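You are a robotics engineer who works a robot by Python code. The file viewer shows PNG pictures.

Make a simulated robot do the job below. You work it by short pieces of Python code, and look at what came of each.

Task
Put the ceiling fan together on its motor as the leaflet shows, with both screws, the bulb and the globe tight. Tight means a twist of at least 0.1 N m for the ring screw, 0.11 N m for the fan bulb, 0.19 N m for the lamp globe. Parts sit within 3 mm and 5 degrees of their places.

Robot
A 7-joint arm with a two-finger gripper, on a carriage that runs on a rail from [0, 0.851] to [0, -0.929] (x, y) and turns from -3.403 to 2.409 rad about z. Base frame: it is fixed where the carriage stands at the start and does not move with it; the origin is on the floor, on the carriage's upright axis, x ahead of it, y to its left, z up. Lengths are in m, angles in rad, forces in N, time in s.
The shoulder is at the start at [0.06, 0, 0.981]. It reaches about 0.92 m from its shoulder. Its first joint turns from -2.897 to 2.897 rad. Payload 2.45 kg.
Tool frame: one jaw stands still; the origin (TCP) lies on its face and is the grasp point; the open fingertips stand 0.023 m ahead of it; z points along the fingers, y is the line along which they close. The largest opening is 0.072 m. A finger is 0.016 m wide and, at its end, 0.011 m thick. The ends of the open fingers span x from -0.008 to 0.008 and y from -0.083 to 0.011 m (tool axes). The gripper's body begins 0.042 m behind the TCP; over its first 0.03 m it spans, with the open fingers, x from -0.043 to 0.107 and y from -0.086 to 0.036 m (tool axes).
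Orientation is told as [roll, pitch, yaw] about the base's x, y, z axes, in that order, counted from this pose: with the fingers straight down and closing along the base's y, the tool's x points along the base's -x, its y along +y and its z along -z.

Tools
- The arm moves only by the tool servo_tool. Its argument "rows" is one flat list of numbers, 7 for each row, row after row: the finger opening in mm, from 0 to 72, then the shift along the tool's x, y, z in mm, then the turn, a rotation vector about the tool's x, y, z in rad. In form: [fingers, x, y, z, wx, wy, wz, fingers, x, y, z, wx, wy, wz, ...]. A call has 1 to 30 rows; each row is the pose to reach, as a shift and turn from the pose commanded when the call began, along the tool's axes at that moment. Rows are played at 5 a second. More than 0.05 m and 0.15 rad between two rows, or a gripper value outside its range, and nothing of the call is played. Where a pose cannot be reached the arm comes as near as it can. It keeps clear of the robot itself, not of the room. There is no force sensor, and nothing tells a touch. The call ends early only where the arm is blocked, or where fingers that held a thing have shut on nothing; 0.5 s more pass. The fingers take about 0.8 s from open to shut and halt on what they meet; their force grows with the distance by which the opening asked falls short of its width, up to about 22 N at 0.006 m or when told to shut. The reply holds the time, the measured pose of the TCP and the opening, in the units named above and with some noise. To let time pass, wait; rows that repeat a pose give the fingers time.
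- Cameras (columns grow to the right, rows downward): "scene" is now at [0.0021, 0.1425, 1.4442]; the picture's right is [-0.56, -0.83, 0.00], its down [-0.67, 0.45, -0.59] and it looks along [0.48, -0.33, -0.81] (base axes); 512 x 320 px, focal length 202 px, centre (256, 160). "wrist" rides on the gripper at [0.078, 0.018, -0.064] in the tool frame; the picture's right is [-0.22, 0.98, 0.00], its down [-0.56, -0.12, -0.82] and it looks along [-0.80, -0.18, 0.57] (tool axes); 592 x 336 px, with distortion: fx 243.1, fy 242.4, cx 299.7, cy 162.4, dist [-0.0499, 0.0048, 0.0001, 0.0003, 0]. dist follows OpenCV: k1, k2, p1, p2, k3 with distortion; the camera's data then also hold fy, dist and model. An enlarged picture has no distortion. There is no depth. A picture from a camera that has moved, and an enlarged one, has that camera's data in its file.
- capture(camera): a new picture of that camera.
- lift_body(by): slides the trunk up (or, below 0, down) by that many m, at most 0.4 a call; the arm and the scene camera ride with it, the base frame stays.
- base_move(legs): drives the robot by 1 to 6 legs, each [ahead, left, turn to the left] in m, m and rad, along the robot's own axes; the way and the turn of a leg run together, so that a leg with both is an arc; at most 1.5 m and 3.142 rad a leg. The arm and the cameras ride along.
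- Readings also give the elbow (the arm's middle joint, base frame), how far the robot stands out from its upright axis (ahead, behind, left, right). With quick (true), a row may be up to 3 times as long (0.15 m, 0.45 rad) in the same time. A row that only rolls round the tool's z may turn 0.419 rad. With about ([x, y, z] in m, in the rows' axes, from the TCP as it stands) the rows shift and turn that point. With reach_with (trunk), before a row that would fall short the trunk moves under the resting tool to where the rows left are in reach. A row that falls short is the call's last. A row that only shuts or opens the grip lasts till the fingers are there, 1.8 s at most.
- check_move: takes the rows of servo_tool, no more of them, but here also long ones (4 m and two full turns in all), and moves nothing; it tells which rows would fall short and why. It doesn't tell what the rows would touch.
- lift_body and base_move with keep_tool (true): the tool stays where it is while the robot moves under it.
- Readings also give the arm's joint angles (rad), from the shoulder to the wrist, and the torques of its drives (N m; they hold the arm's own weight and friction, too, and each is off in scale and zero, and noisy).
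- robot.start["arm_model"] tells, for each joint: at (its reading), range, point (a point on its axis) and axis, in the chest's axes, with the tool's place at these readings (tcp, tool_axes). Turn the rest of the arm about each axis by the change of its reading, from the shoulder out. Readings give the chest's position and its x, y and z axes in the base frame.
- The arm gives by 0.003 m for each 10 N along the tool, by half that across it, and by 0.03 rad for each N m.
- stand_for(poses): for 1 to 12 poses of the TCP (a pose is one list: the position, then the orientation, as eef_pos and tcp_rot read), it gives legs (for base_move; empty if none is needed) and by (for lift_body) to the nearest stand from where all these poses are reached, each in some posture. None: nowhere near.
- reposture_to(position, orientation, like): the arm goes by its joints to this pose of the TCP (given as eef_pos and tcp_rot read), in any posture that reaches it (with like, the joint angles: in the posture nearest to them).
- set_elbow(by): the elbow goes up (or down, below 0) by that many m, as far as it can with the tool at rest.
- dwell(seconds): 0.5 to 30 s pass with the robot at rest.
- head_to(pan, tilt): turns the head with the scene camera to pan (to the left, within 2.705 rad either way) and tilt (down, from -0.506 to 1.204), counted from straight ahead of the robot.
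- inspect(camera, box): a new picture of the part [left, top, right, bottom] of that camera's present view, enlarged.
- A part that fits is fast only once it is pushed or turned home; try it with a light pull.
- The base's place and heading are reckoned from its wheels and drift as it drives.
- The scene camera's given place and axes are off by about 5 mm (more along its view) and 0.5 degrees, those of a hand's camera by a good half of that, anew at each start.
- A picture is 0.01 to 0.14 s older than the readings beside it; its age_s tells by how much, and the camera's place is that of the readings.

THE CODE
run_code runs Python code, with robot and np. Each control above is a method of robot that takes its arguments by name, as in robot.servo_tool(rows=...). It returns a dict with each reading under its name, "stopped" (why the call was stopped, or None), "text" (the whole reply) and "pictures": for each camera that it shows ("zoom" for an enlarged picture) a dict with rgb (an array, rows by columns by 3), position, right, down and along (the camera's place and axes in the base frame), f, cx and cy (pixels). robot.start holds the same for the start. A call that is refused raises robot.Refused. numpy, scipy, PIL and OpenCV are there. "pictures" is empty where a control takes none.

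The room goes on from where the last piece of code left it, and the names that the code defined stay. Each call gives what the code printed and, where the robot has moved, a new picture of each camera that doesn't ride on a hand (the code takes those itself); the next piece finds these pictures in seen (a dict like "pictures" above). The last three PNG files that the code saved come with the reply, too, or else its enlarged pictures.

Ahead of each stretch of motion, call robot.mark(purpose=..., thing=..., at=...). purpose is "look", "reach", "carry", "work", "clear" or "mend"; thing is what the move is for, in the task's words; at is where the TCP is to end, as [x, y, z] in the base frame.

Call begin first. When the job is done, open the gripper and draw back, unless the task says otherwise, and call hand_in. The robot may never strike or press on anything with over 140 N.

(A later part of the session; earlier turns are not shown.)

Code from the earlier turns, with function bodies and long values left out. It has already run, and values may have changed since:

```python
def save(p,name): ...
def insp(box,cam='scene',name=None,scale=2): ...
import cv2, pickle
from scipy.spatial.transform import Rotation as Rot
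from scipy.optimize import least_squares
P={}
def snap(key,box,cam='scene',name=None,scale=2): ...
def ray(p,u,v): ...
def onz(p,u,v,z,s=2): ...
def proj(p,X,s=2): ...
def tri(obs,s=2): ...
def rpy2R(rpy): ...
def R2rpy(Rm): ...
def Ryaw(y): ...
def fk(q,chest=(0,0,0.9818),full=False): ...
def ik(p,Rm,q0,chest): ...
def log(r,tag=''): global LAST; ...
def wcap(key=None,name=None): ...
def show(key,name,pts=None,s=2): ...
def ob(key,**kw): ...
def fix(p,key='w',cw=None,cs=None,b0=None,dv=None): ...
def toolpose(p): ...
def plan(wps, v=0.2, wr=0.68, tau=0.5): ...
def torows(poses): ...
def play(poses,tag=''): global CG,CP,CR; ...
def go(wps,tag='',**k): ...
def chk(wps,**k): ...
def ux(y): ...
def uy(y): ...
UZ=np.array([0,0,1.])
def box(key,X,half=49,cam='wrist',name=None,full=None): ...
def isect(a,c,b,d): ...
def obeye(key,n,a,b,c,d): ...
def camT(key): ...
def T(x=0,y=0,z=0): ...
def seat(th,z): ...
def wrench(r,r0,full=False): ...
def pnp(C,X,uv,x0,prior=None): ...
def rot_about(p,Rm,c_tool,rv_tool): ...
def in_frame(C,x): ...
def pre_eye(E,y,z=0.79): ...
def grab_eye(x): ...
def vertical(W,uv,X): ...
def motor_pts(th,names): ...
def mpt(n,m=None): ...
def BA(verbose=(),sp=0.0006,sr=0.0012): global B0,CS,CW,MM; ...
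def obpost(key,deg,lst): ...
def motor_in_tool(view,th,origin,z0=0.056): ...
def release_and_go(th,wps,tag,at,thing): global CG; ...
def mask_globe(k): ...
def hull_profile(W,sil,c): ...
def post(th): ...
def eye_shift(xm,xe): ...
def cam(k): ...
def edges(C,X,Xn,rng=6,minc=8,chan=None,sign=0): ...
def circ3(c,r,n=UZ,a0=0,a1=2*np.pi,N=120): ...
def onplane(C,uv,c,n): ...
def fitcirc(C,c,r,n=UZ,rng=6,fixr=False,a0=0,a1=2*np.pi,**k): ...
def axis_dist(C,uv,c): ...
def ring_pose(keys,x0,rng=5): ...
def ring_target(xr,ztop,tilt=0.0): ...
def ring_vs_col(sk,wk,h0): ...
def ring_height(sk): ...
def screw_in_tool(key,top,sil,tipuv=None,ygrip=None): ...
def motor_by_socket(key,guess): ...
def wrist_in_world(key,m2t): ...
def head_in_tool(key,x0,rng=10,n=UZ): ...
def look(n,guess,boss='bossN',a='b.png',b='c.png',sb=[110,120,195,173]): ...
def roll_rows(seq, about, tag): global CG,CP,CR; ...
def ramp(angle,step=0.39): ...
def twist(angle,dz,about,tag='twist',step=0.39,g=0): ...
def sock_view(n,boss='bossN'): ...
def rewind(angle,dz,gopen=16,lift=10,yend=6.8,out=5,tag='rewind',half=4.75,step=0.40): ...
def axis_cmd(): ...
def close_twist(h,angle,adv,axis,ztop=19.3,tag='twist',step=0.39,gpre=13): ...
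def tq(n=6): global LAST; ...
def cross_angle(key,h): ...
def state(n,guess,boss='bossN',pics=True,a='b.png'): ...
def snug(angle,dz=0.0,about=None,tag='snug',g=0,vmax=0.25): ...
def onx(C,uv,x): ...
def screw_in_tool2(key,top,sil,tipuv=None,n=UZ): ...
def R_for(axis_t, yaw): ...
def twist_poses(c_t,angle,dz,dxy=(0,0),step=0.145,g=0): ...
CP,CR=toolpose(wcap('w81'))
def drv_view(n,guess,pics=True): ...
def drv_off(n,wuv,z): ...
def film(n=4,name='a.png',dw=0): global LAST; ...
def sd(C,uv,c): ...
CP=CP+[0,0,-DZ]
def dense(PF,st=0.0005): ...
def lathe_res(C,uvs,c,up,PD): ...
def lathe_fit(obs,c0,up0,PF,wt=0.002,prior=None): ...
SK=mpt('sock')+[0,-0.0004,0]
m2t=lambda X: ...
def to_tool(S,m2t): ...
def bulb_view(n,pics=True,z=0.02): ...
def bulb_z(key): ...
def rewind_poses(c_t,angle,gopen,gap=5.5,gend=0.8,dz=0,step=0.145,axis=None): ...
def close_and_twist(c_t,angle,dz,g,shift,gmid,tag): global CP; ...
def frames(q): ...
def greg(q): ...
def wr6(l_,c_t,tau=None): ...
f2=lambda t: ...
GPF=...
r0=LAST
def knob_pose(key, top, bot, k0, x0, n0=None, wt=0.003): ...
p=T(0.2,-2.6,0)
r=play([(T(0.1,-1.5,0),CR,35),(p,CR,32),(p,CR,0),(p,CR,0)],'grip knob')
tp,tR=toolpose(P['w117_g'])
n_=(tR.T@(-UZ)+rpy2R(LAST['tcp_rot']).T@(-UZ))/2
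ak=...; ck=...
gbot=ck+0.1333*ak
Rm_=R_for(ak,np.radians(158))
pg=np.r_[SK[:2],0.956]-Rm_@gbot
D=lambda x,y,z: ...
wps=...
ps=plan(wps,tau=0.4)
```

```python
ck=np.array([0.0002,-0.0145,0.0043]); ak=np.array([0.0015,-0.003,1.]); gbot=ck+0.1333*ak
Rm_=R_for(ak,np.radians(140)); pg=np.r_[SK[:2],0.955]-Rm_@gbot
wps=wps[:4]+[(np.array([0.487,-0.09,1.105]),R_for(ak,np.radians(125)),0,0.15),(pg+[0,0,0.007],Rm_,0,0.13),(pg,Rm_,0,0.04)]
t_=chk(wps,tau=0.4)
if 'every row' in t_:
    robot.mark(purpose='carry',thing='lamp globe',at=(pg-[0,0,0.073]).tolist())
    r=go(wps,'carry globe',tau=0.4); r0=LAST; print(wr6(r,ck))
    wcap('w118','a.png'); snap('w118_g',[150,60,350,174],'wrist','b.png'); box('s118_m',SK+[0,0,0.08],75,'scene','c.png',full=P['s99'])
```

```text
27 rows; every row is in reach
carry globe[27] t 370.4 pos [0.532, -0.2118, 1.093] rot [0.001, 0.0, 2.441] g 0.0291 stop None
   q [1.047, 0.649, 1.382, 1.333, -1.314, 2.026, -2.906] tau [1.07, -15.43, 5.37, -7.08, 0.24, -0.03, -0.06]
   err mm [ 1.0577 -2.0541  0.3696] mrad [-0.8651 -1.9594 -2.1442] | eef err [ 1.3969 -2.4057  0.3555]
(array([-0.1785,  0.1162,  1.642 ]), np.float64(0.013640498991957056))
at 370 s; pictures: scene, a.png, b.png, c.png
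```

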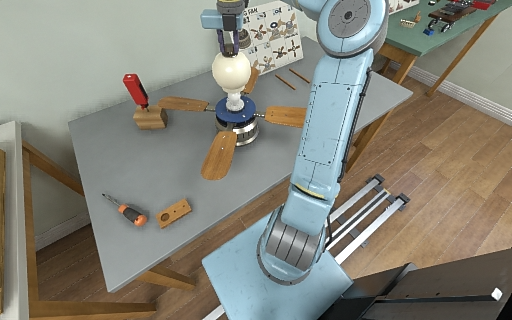

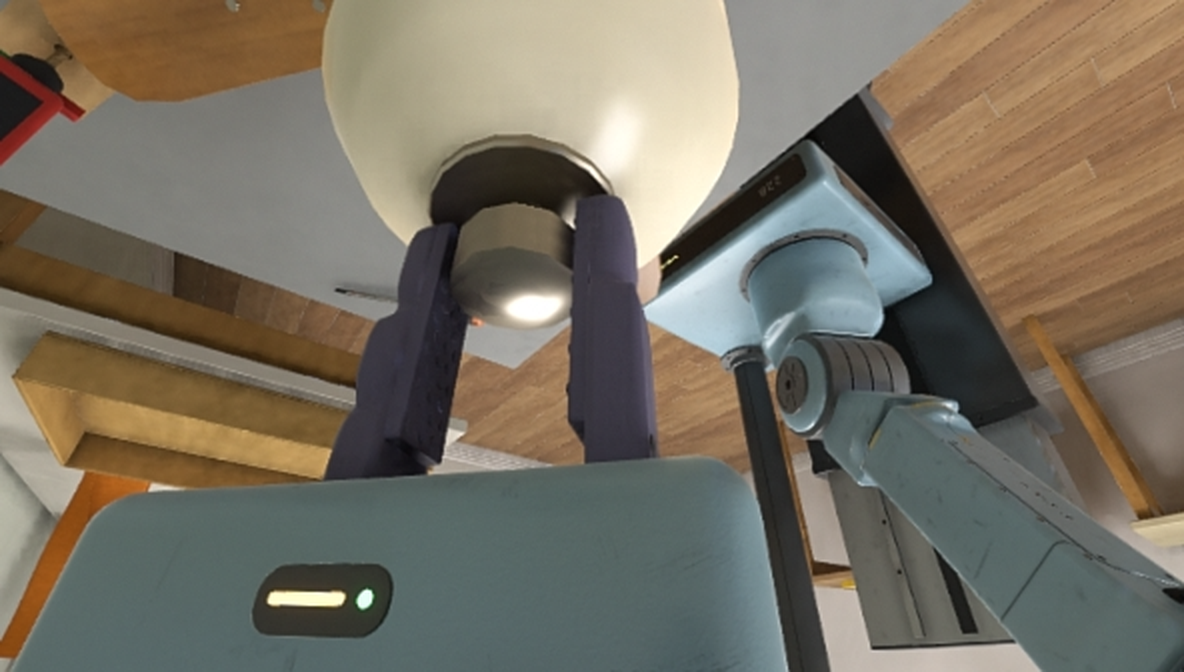

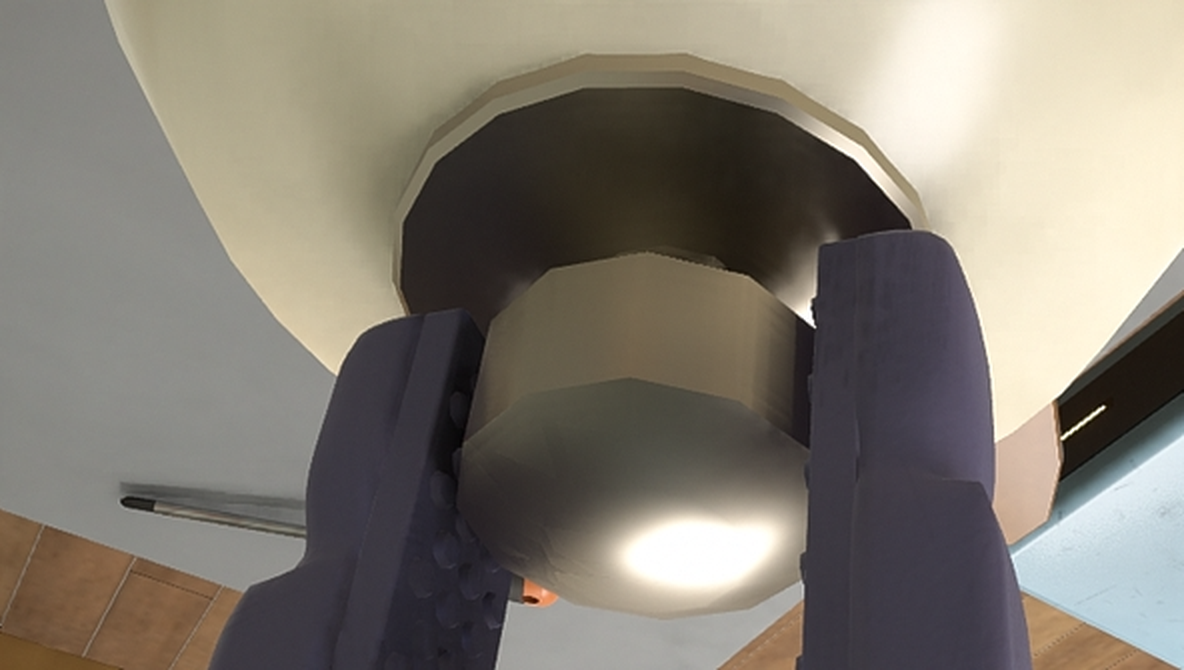

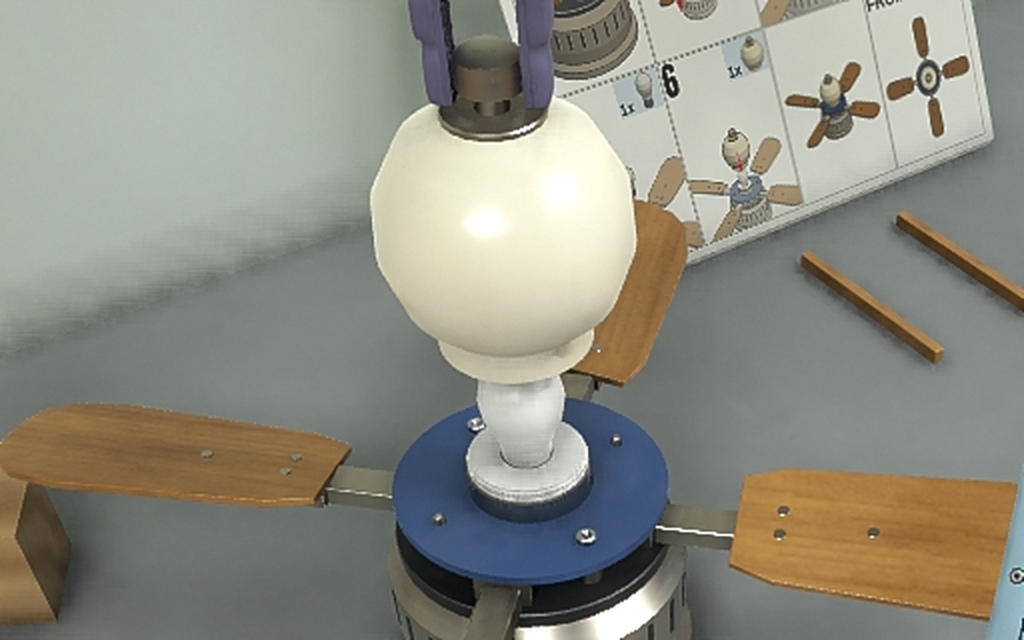

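```python
Rm_=R_for(ak,np.radians(150)); pg=np.r_[SK[:2]+[-0.0005,0.0005],0.8915]-Rm_@gbot
wps=[(pg,Rm_,0,0.05)]; t_=chk(wps)
def globe_view(n,pics=True):
    wcap(f'w{n}'); snap(f'w{n}_g',[150,60,350,174],'wrist','b.png' if pics else None); box(f's{n}_m',SK+[0,0,0.02],43,'scene','c.png' if pics else None,full=P['s99']); box(f's{n}_k',SK+[0,0,0.09],43,'scene','a.png' if pics else None,full=P['s99'])
    tp,tR=toolpose(P[f'w{n}']); b1=tp+tR@gbot; b2=np.array(LAST['eef_pos'])+rpy2R(LAST['tcp_rot'])@gbot; print('bottom - socket',1000*(b1-SK),1000*(b2-SK))
if 'every row' in t_:
    r=go(wps,'globe down'); r0=LAST; print(wr6(r,ck)); globe_view(119)
```

```text
9 rows; every row is in reach
globe down[9] t 372.5 pos [0.5335, -0.2129, 1.0306] rot [0.002, -0.001, 2.616] g 0.0291 stop None
   q [1.093, 0.738, 1.431, 1.503, -1.319, 1.854, -2.892] tau [1.31, -16.06, 6.08, -6.5, 0.27, -0.06, -0.06]
   err mm [ 1.89   -2.2838  0.7173] mrad [-0.4397  0.3554 -1.9438] | eef err [ 1.3477 -2.5297  1.4555]
(array([-0.7469, -0.0349,  1.5364]), np.float64(0.018469765365881123))
bottom - socket [ 1.3652 -1.8587  7.1136] [ 1.001  -1.9599  7.8746]
at 373 s; pictures: scene, b.png, c.png, a.png
```

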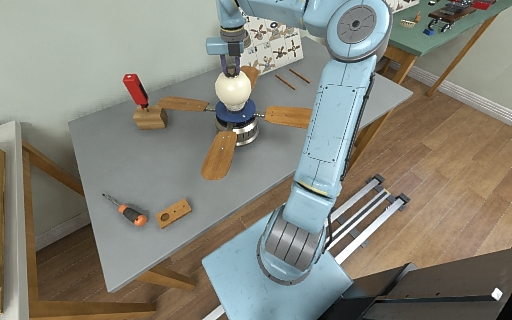

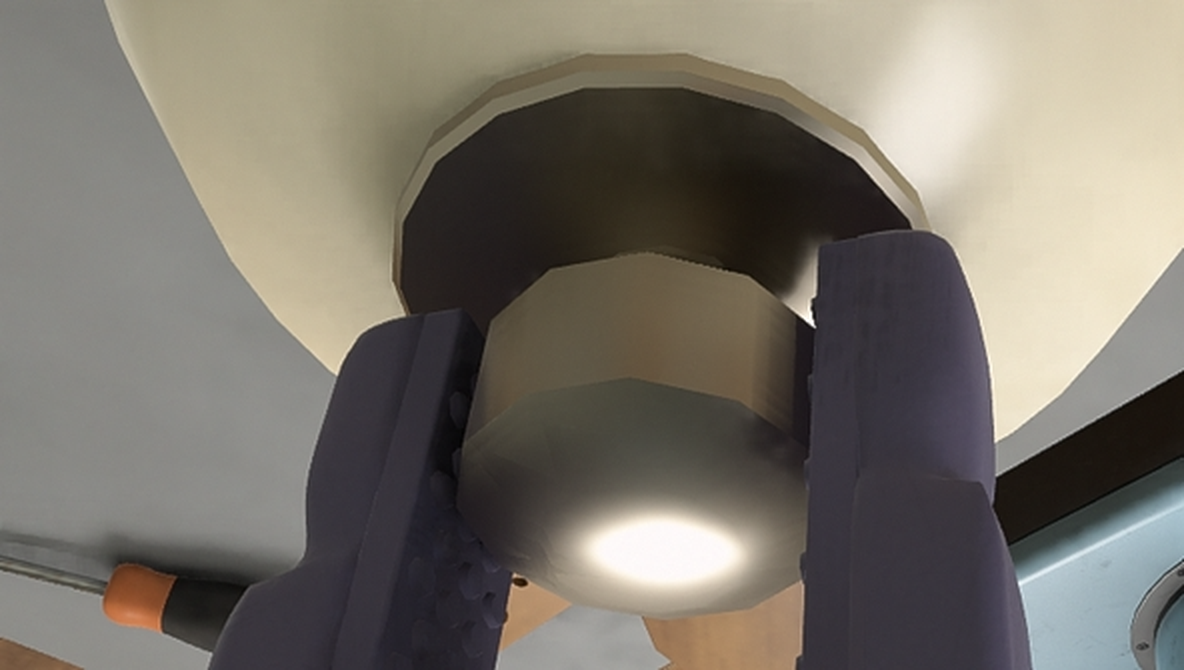

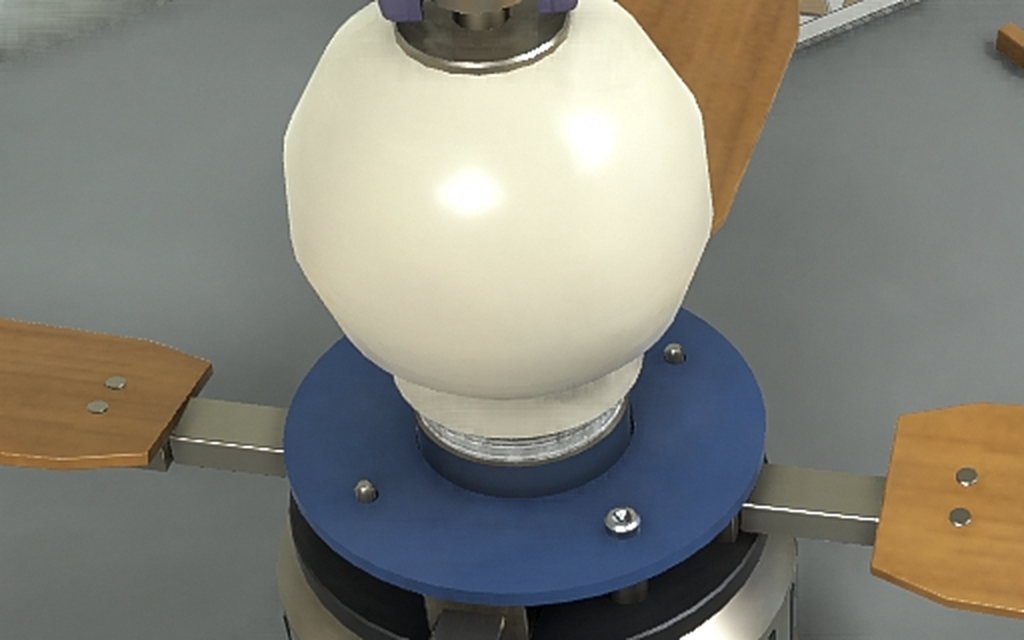

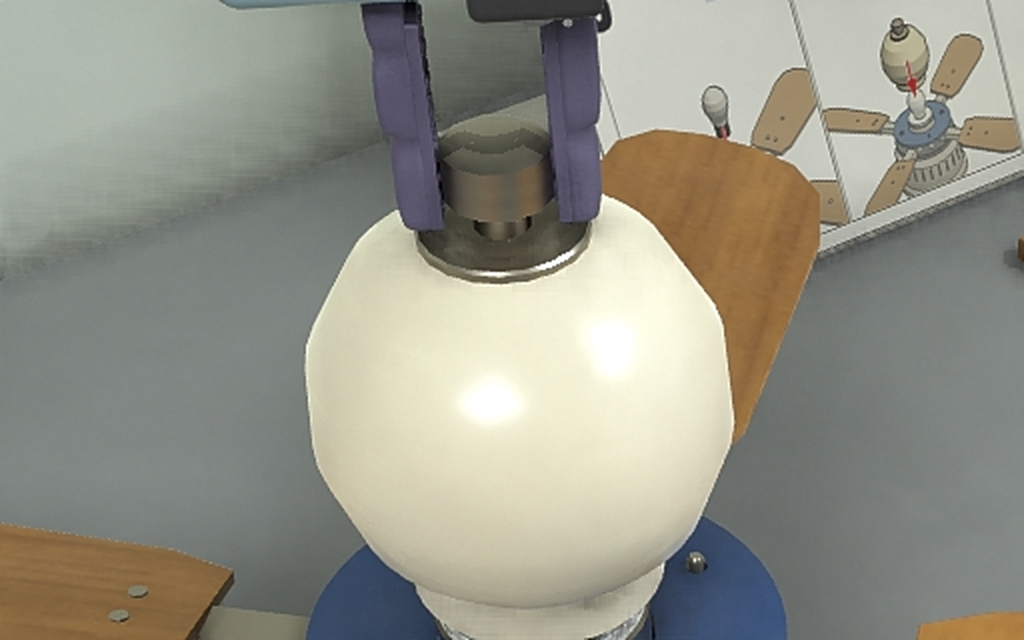

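```python
def ringc(S): return fitcirc(S,np.r_[SK[:2],0.8647],0.0765,rng=5,a0=np.pi-1.9,a1=np.pi+0.7,minc=4)
S=fix(P['s99_m'],'s'); sk99=fitcirc(S,SK,0.014,rng=5,fixr=True,a0=np.pi-1.9,a1=np.pi+0.9)[0]
def shift_px(k,ref='s99_m',roi=(230,300,150,380)):
    a_,b_=[cv2.cvtColor(P[x_]['rgb'],cv2.COLOR_RGB2GRAY).astype(np.float32)[roi[0]+12:roi[1]+15,roi[2]:roi[3]] for x_ in (ref,k)]
    return cv2.findTransformECC(a_,b_,np.eye(2,3,dtype=np.float32),cv2.MOTION_TRANSLATION)[1][:,2]
def regS(k):
    S=dict(fix(P['s99_m'],'s')); d=shift_px(k); S['rgb']=P[k]['rgb']; S['cx']+=d[0]; S['cy']+=d[1]; return S
def collar(k,z,name=None):
    S=regS(k); c,r_,nn,md,uv=fitcirc(S,np.r_[SK[:2],z],0.038,rng=3.5,a0=np.pi-1.95,a1=np.pi+0.95,chan=np.array([1,0,-1.]),sign=-1,minc=2)
    print(k,'collar-socket',1000*(c-sk99),'r',round(1000*r_,2),nn,round(md,3))
    if name: show(S,name,uv*2)
    return c,r_
collar('s119_m',0.8926,'a.png')
S=regS('s119_m')
uv=[(284,148),(294,249),(330,45),(345,333),(370,10),(700,107),(713,212),(681,305),(640,20),(398,385),(641,365),(520,438),(480,73)]
lathe_fit([(S,uv)],np.r_[SK[:2],0.8926],UZ,GPF,wt=0.01,prior=lambda x:[(x[2]-0.8926)/0.0005]); print(sk99)
```

```text
s119_m collar-socket [-0.7274  0.0546  7.5044] r 38.64 115 0.099
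c [ 540.0554 -198.4181  892.5868] up [-0.0001  0.      1.    ] res [ -0.2  -0.2  -0.6   0.2  -1.6   1.    0.9   0.9   1.4  -0.2   0.7   0.6 -34.4  -0.    0.   -0. ]
[ 0.5401 -0.1986  0.8851]
at 373 s; pictures: a.png
```

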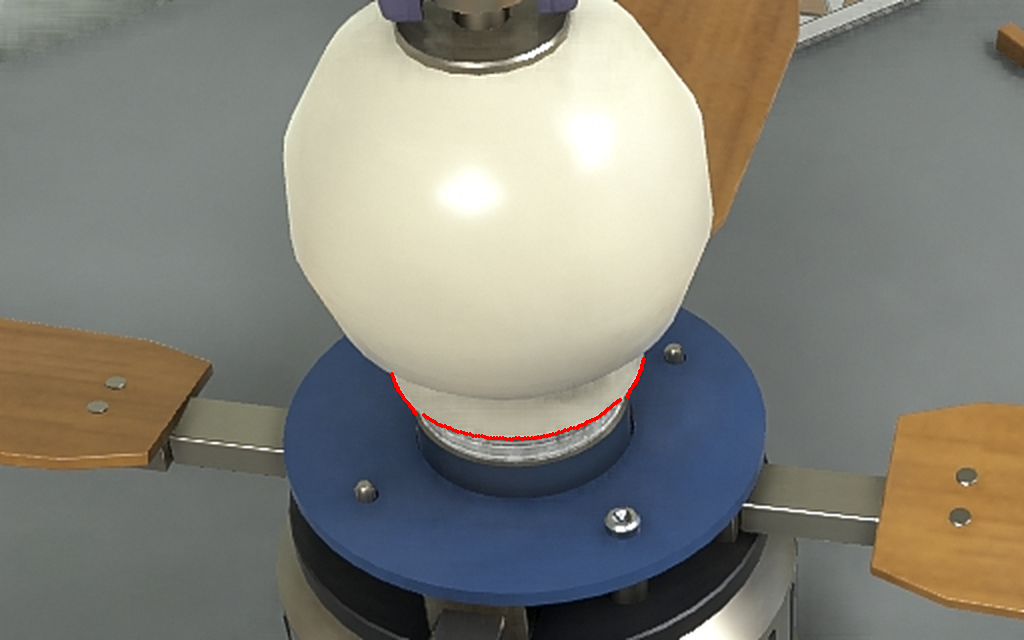

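```python
p=CP+np.array([-0.3,0.3,-9.5])/1000
r=go([(p,CR,0,0.015)],'globe on',tau=0.3); print(wrench(r,r0),wr6(r,ck)); globe_view(120); collar('s120_m',r['eef_pos'][2]-0.1376,'a.png')
```

```text
globe on[5] t 373.8 pos [0.5321, -0.211, 1.0211] rot [0.002, -0.002, 2.616] g 0.0291 stop None
   q [1.098, 0.749, 1.433, 1.529, -1.318, 1.827, -2.866] tau [1.47, -15.98, 5.78, -6.42, 0.19, -0.09, -0.06]
   err mm [ 0.0929 -0.6718  0.9941] mrad [ 2.1448  0.9638 -2.7133] | eef err [ 0.2477 -0.9297  1.4555]
[ 0.0605 -0.4023 -0.5768] (array([-0.6456, -0.4741,  1.0006]), np.float64(0.014704091083354687))
bottom - socket [-0.8056  0.4035 -2.0816] [-0.518   0.0091 -1.6256]
s120_m collar-socket [-2.5322  1.032  -1.5956] r 38.42 119 0.086
at 374 s; pictures: scene, b.png, c.png, a.png
```

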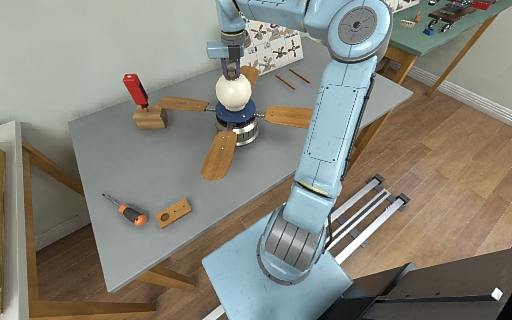

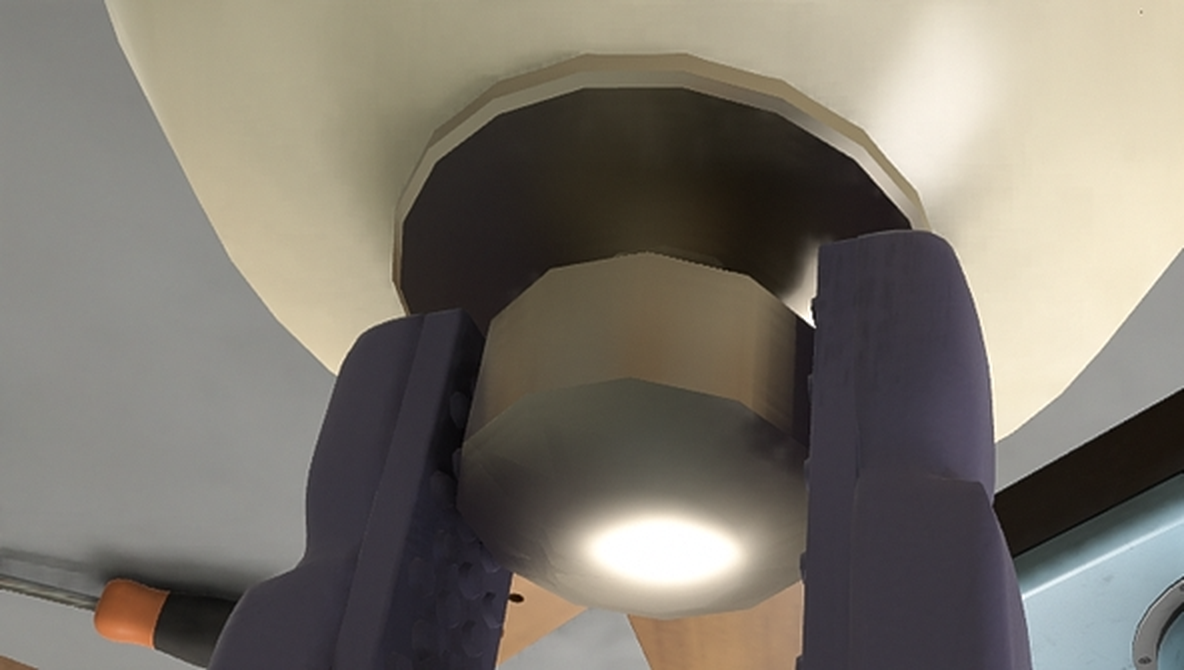

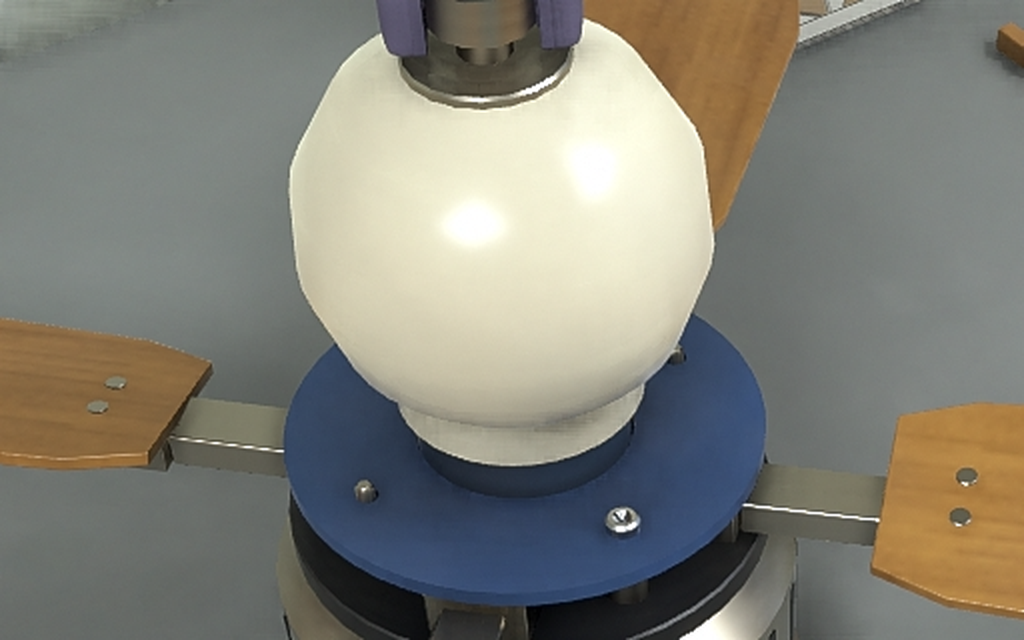

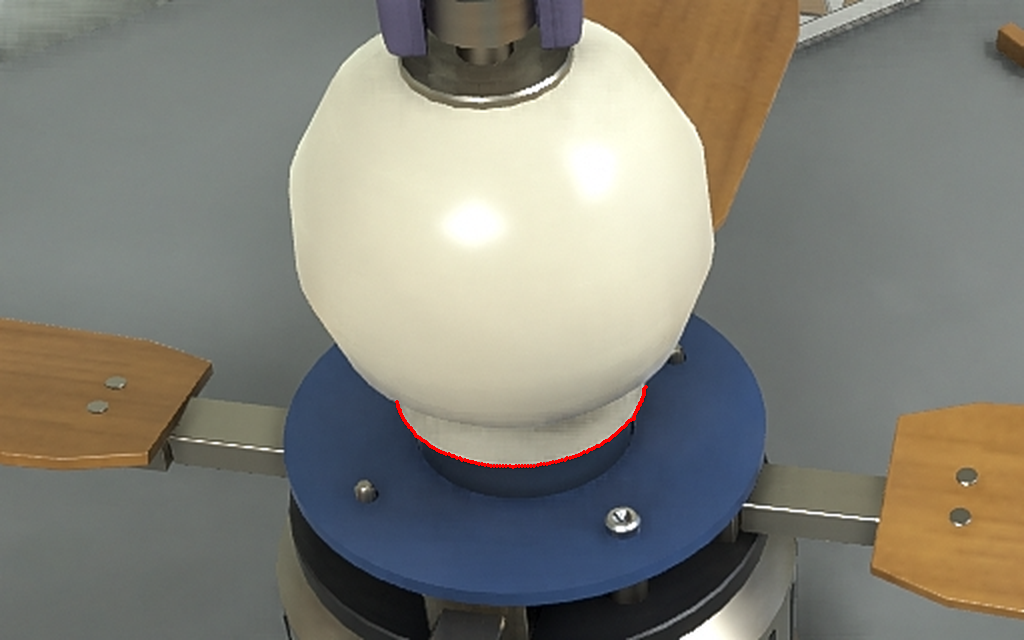

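```python
p=CP+np.array([0.7,-0.3,-4.0])/1000
r=go([(p,CR,0,0.012)],'globe on',tau=0.3); print(wrench(r,r0),wr6(r,ck)); globe_view(121); collar('s121_m',r['eef_pos'][2]-0.1386,'a.png')
```

```text
globe on[4] t 374.8 pos [0.5332, -0.2112, 1.0163] rot [0.002, -0.001, 2.614] g 0.0291 stop None
   q [1.098, 0.752, 1.431, 1.536, -1.318, 1.817, -2.857] tau [1.33, -16.04, 5.82, -6.2, 0.19, -0.02, -0.13]
   err mm [-0.3502 -2.1203  1.2249] mrad [-1.7252 -0.0225 -4.4307] | eef err [ 0.6477 -0.8297  0.6555]
[-0.2668 -0.3239 -0.7334] (array([-1.1409, -0.3014,  0.8824]), np.float64(-0.047967362814396015))
bottom - socket [-0.3926 -1.8907 -5.8917] [ 0.7261 -0.2751 -6.4254]
s121_m collar-socket [ 0.5673 -0.2224 -7.3956] r 38.71 120 0.071
at 375 s; pictures: scene, b.png, c.png, a.png
```

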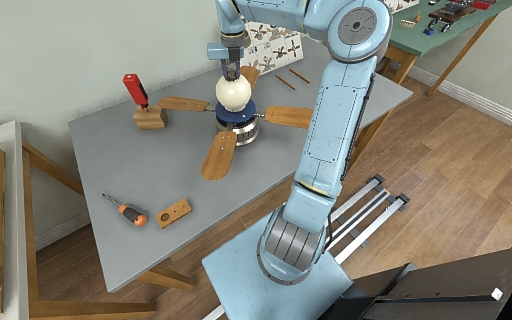

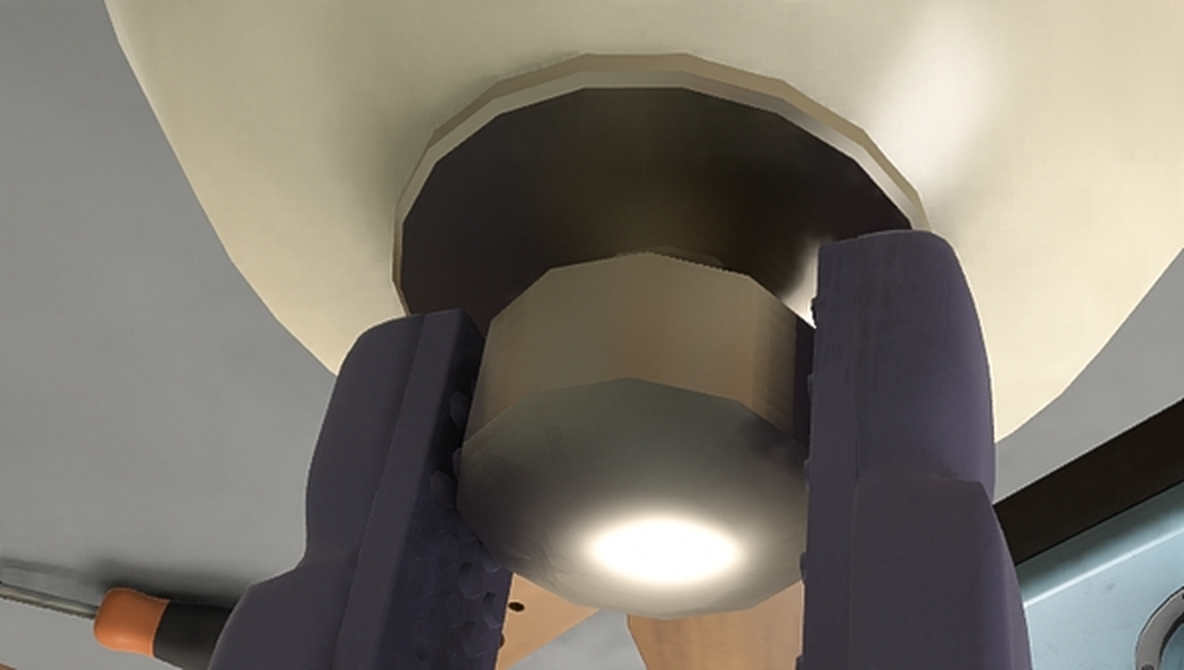

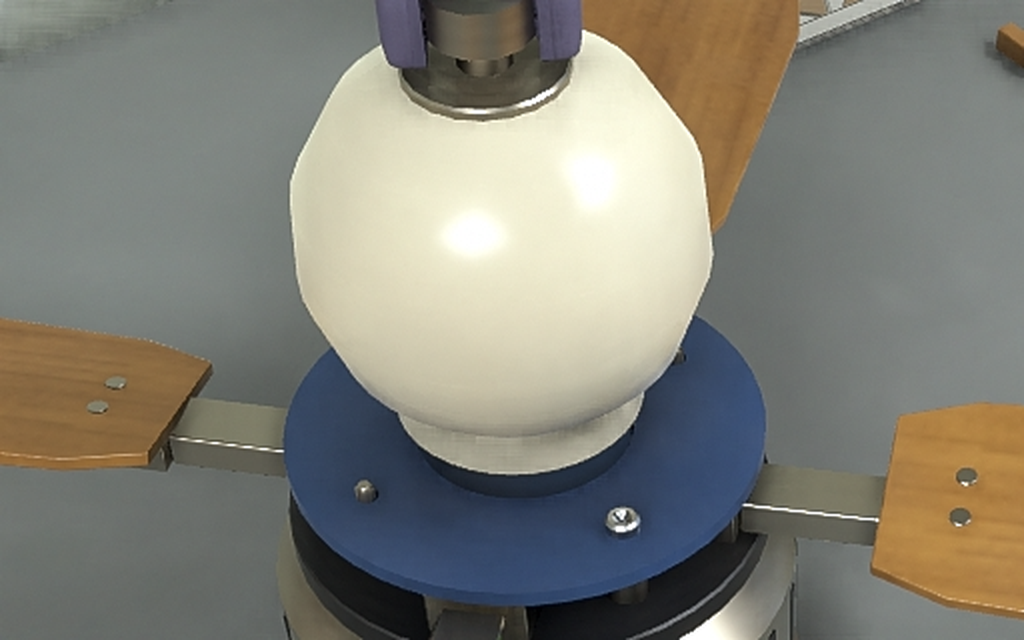

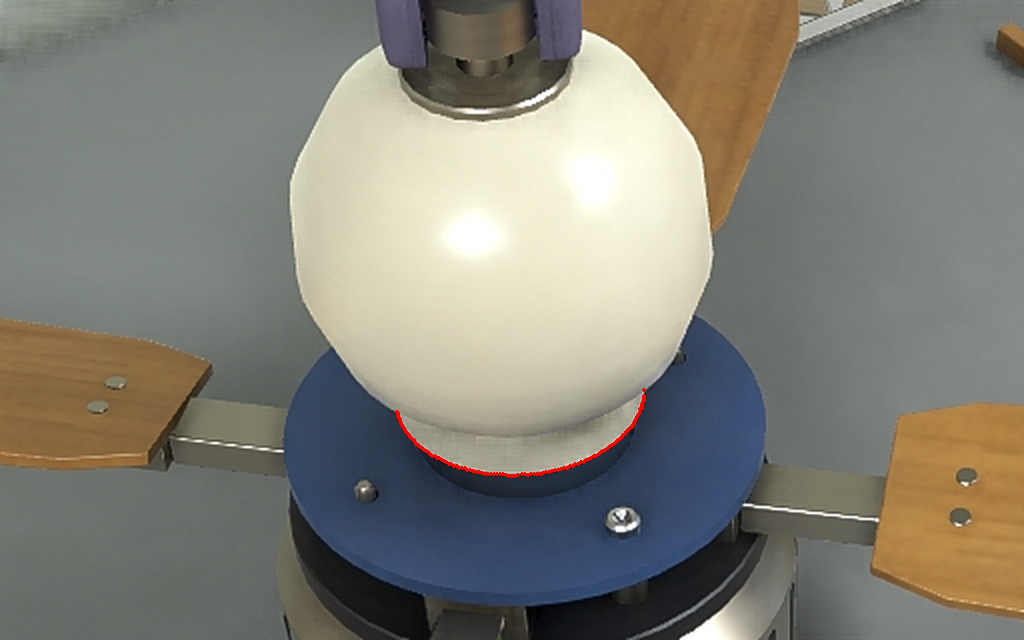

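```python
p=CP+np.array([0,0,-5.0])/1000
r=go([(p,CR,0,0.012)],'globe on',tau=0.3); print(wrench(r,r0),wr6(r,ck)); globe_view(122); collar('s122_m',r['eef_pos'][2]-0.1386,'a.png')
```

```text
globe on[4] t 375.7 pos [0.5338, -0.2121, 1.0153] rot [0.002, -0.001, 2.614] g 0.0291 stop None
   q [1.096, 0.756, 1.428, 1.539, -1.318, 1.812, -2.852] tau [-0.48, -13.22, 4.57, -4.01, 0.62, -0.25, -0.04]
   err mm [ 0.9754 -1.4457  4.3559] mrad [ 0.7968 -0.131  -2.9328] | eef err [ 1.2477 -1.7297  4.6555]
[ 1.7385  2.6311 -9.6567] (array([ 1.4908,  2.9346, -8.0658]), np.float64(0.033407127878815605))
bottom - socket [ 0.93   -0.8579 -7.7288] [ 1.3261 -1.1751 -7.4254]
s122_m collar-socket [-0.5212  0.1738 -8.3956] r 38.62 119 0.085
at 376 s; pictures: scene, b.png, c.png, a.png
```

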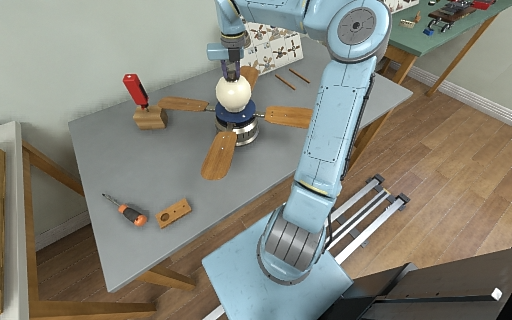

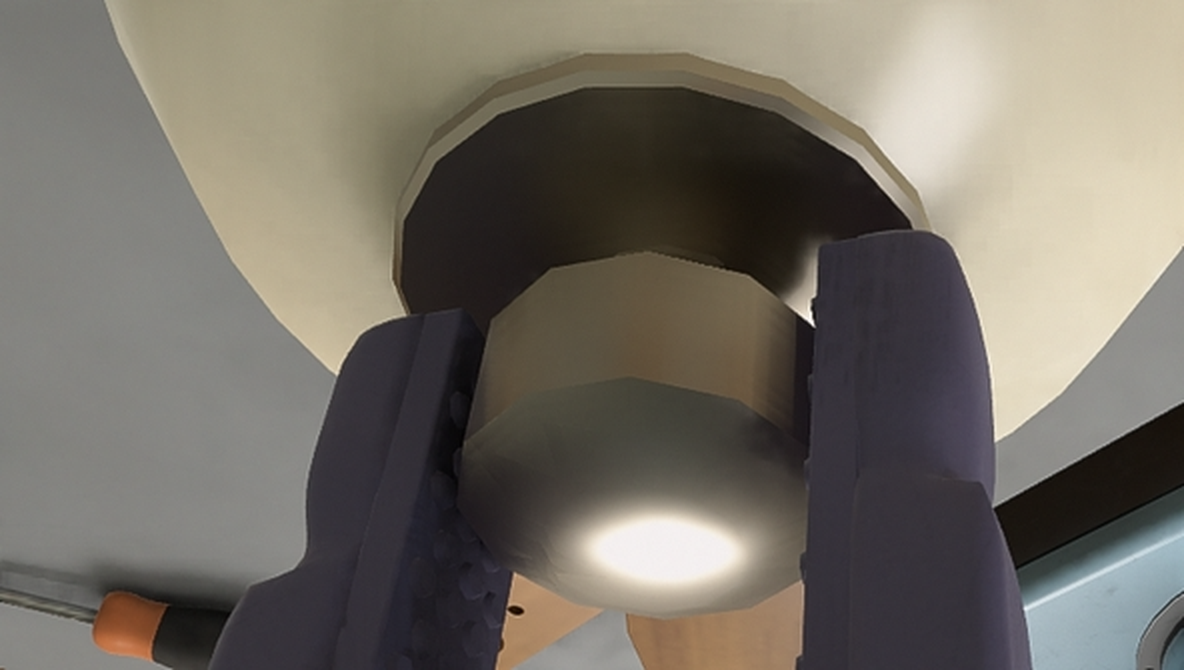

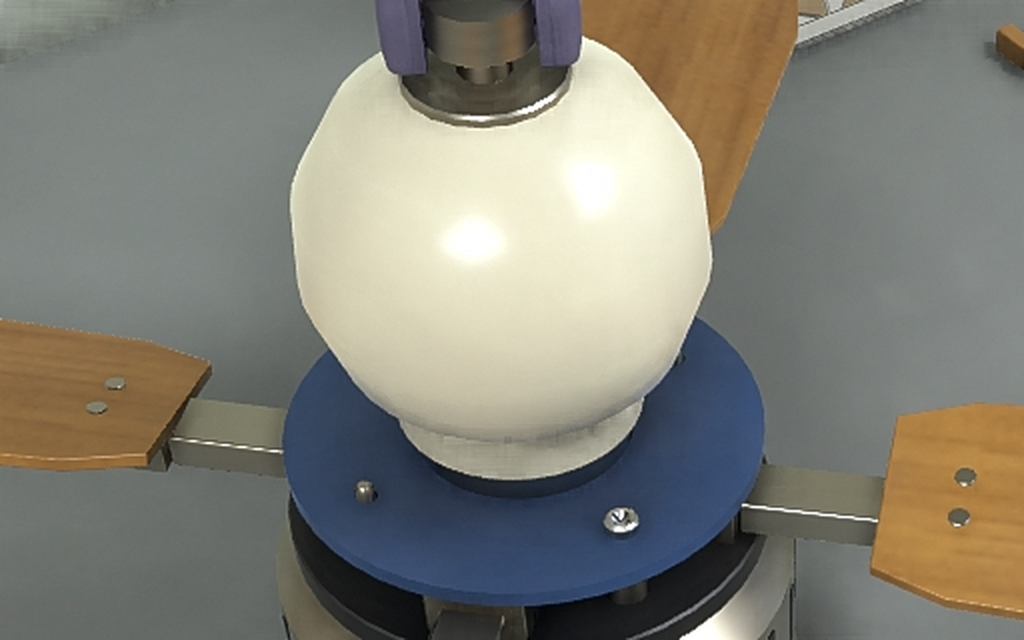

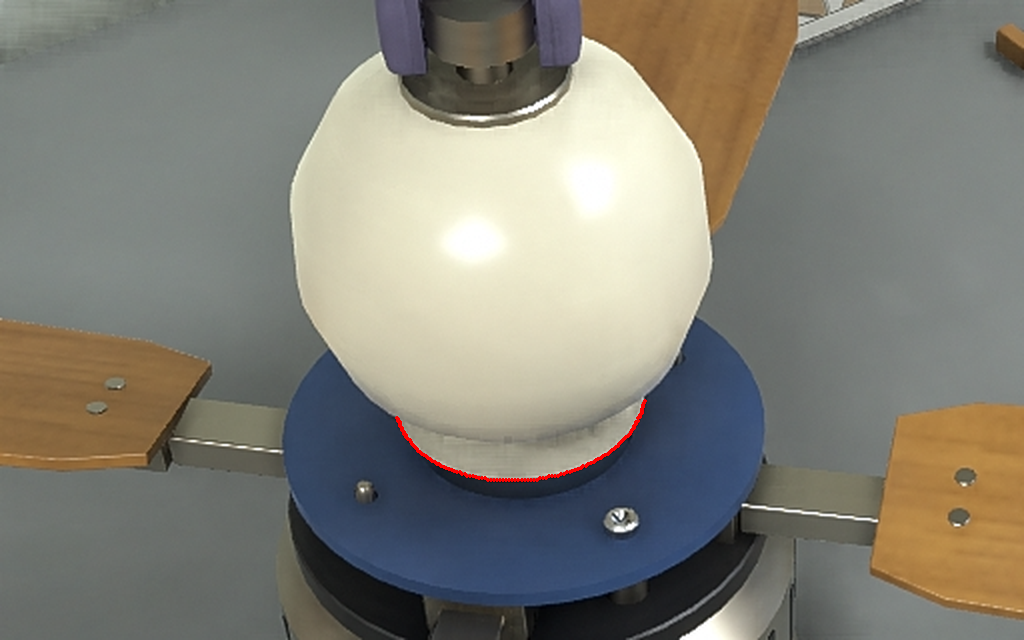

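```python
def globe_z(k,z0):
    S=regS(k); c,r_,nn,md,uv=fitcirc(S,np.r_[sk99[:2],z0],0.0386,rng=3,fixr=True,a0=np.pi-1.75,a1=np.pi+0.75,chan=np.array([1,0,0.]),sign=-1,minc=5)
    X=vertical(S,proj(S,c)[0],sk99); print(k,'collar z %.4f'%X[2],'side',(1000*(X-sk99)[:2]).round(2),nn,round(md,3)); return X[2]
globe_z('s122_m',0.876)
AXG=np.array([0.5403,-0.1990]); d=1000*(AXG-(CP+CR@ck)[:2]); print(d)
ps=twist_poses(ck,4.15,0.8,d)
robot.mark(purpose='work',thing='lamp globe',at=ps[-1][0].tolist())
r=play(ps,'turn globe'); print(wr6(r,ck),r["joints allow a turn about the tool's z of"]); globe_view(123); globe_z('s123_m',r['eef_pos'][2]-0.139)
```

```text
s122_m collar z 0.8764 side [-0.02 -0.03] 120 0.084
[ 0.3366 -1.079 ]
turn globe[30] t 382.1 pos [0.5554, -0.1979, 1.0116] rot [0.004, 0.0, -1.533] g 0.0291 stop None
   q [0.799, 0.511, 0.826, 1.484, -0.841, 1.56, 1.115] tau [2.03, -16.28, 1.8, -7.82, -0.22, -0.22, -0.08]
   err mm [-0.088  -0.0494  1.1104] mrad [ 0.2244  0.546  -1.4712] | eef err [0.6164 0.7316 1.7555]
(array([ 0.3254, -2.1367,  1.0573]), np.float64(0.022729406209985654)) [2.094, -4.189]
bottom - socket [  0.0729  -0.5762 -11.7773] [  0.9823   0.3784 -11.1541]
s123_m collar z 0.8738 side [-0.06 -0.11] 120 0.089
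at 382 s; pictures: scene, b.png, c.png, a.png
```

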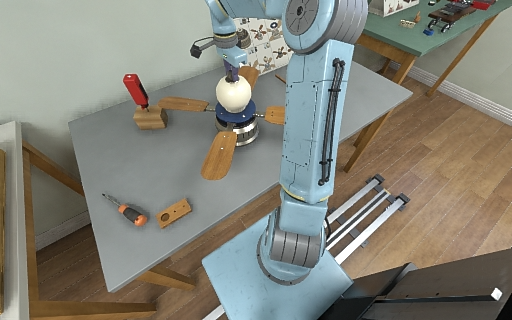

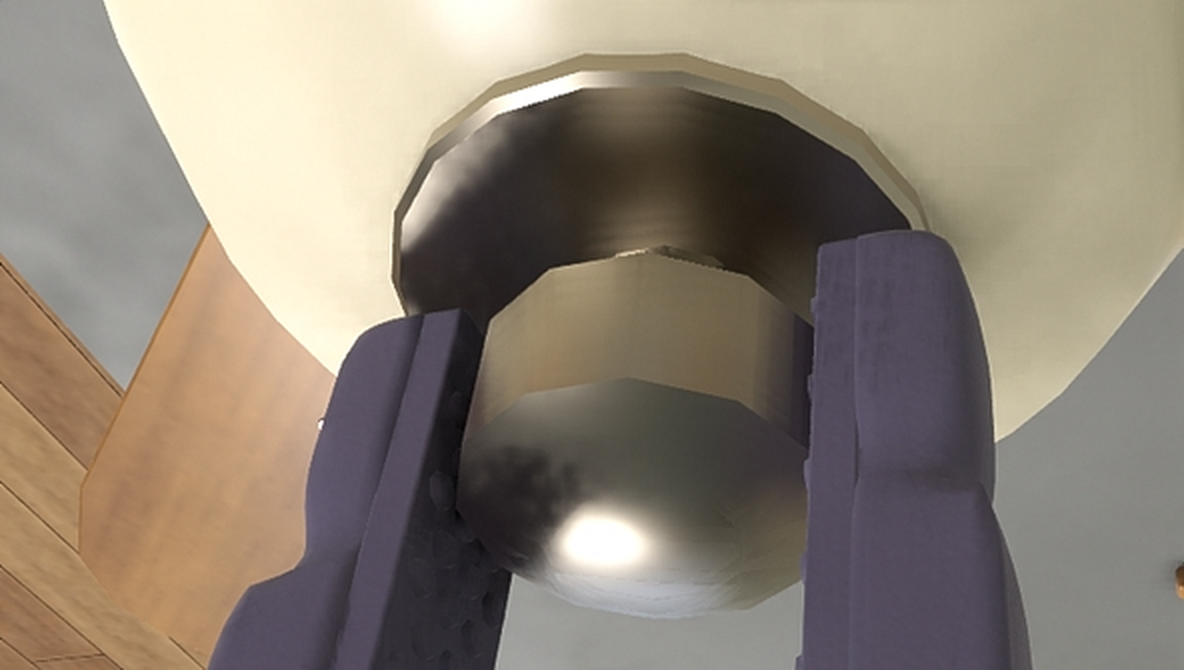

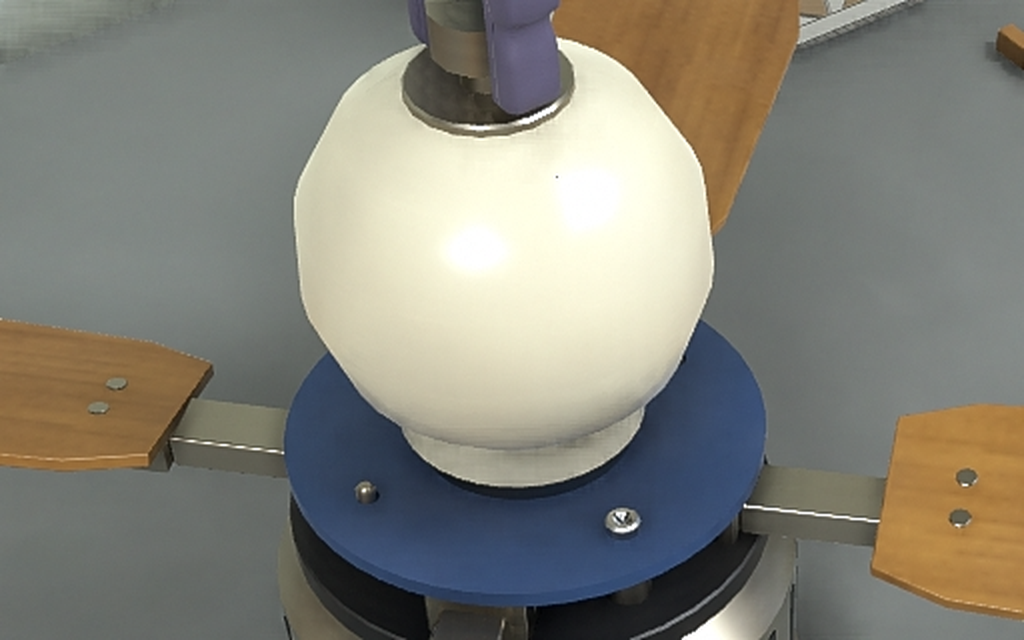

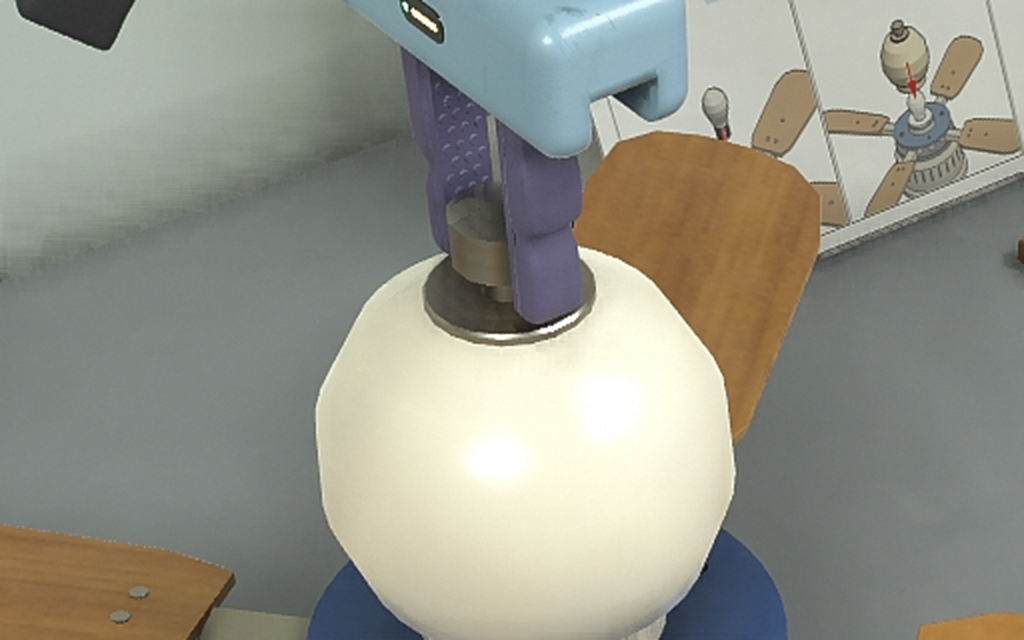

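```python
r=play(twist_poses(ck,1.95,1.6),'turn globe'); TG=6.1; print(wr6(r,ck),r["joints allow a turn about the tool's z of"]); globe_view(124,False); globe_z('s124_m',r['eef_pos'][2]-0.139); show('s124_m','c.png')
show('w1_leaf','a.png'); show('w9_k','b.png')
```

```text
turn globe[15] t 385.6 pos [0.5339, -0.2132, 1.0123] rot [0.0, 0.003, 2.804] g 0.0291 stop None
   q [0.644, 0.403, 0.485, 1.541, -0.623, 1.478, 2.906] tau [1.72, -15.72, 0.38, -6.63, 0.08, 0.3, -0.04]
   err mm [0.1789 0.1942 2.3188] mrad [ 1.2938 -2.3026  0.8402] | eef err [-1.3807 -0.6089  4.0555]
(array([-3.3264, -0.5552, -0.5923]), np.float64(0.0738510881458047)) [0.175, -6.283]
bottom - socket [  0.7209  -0.2025 -12.1471] [ -0.4615  -0.9894 -10.3938]
s124_m collar z 0.8728 side [-0.08 -0.14] 120 0.082
at 386 s; pictures: scene, c.png, a.png, b.png
```

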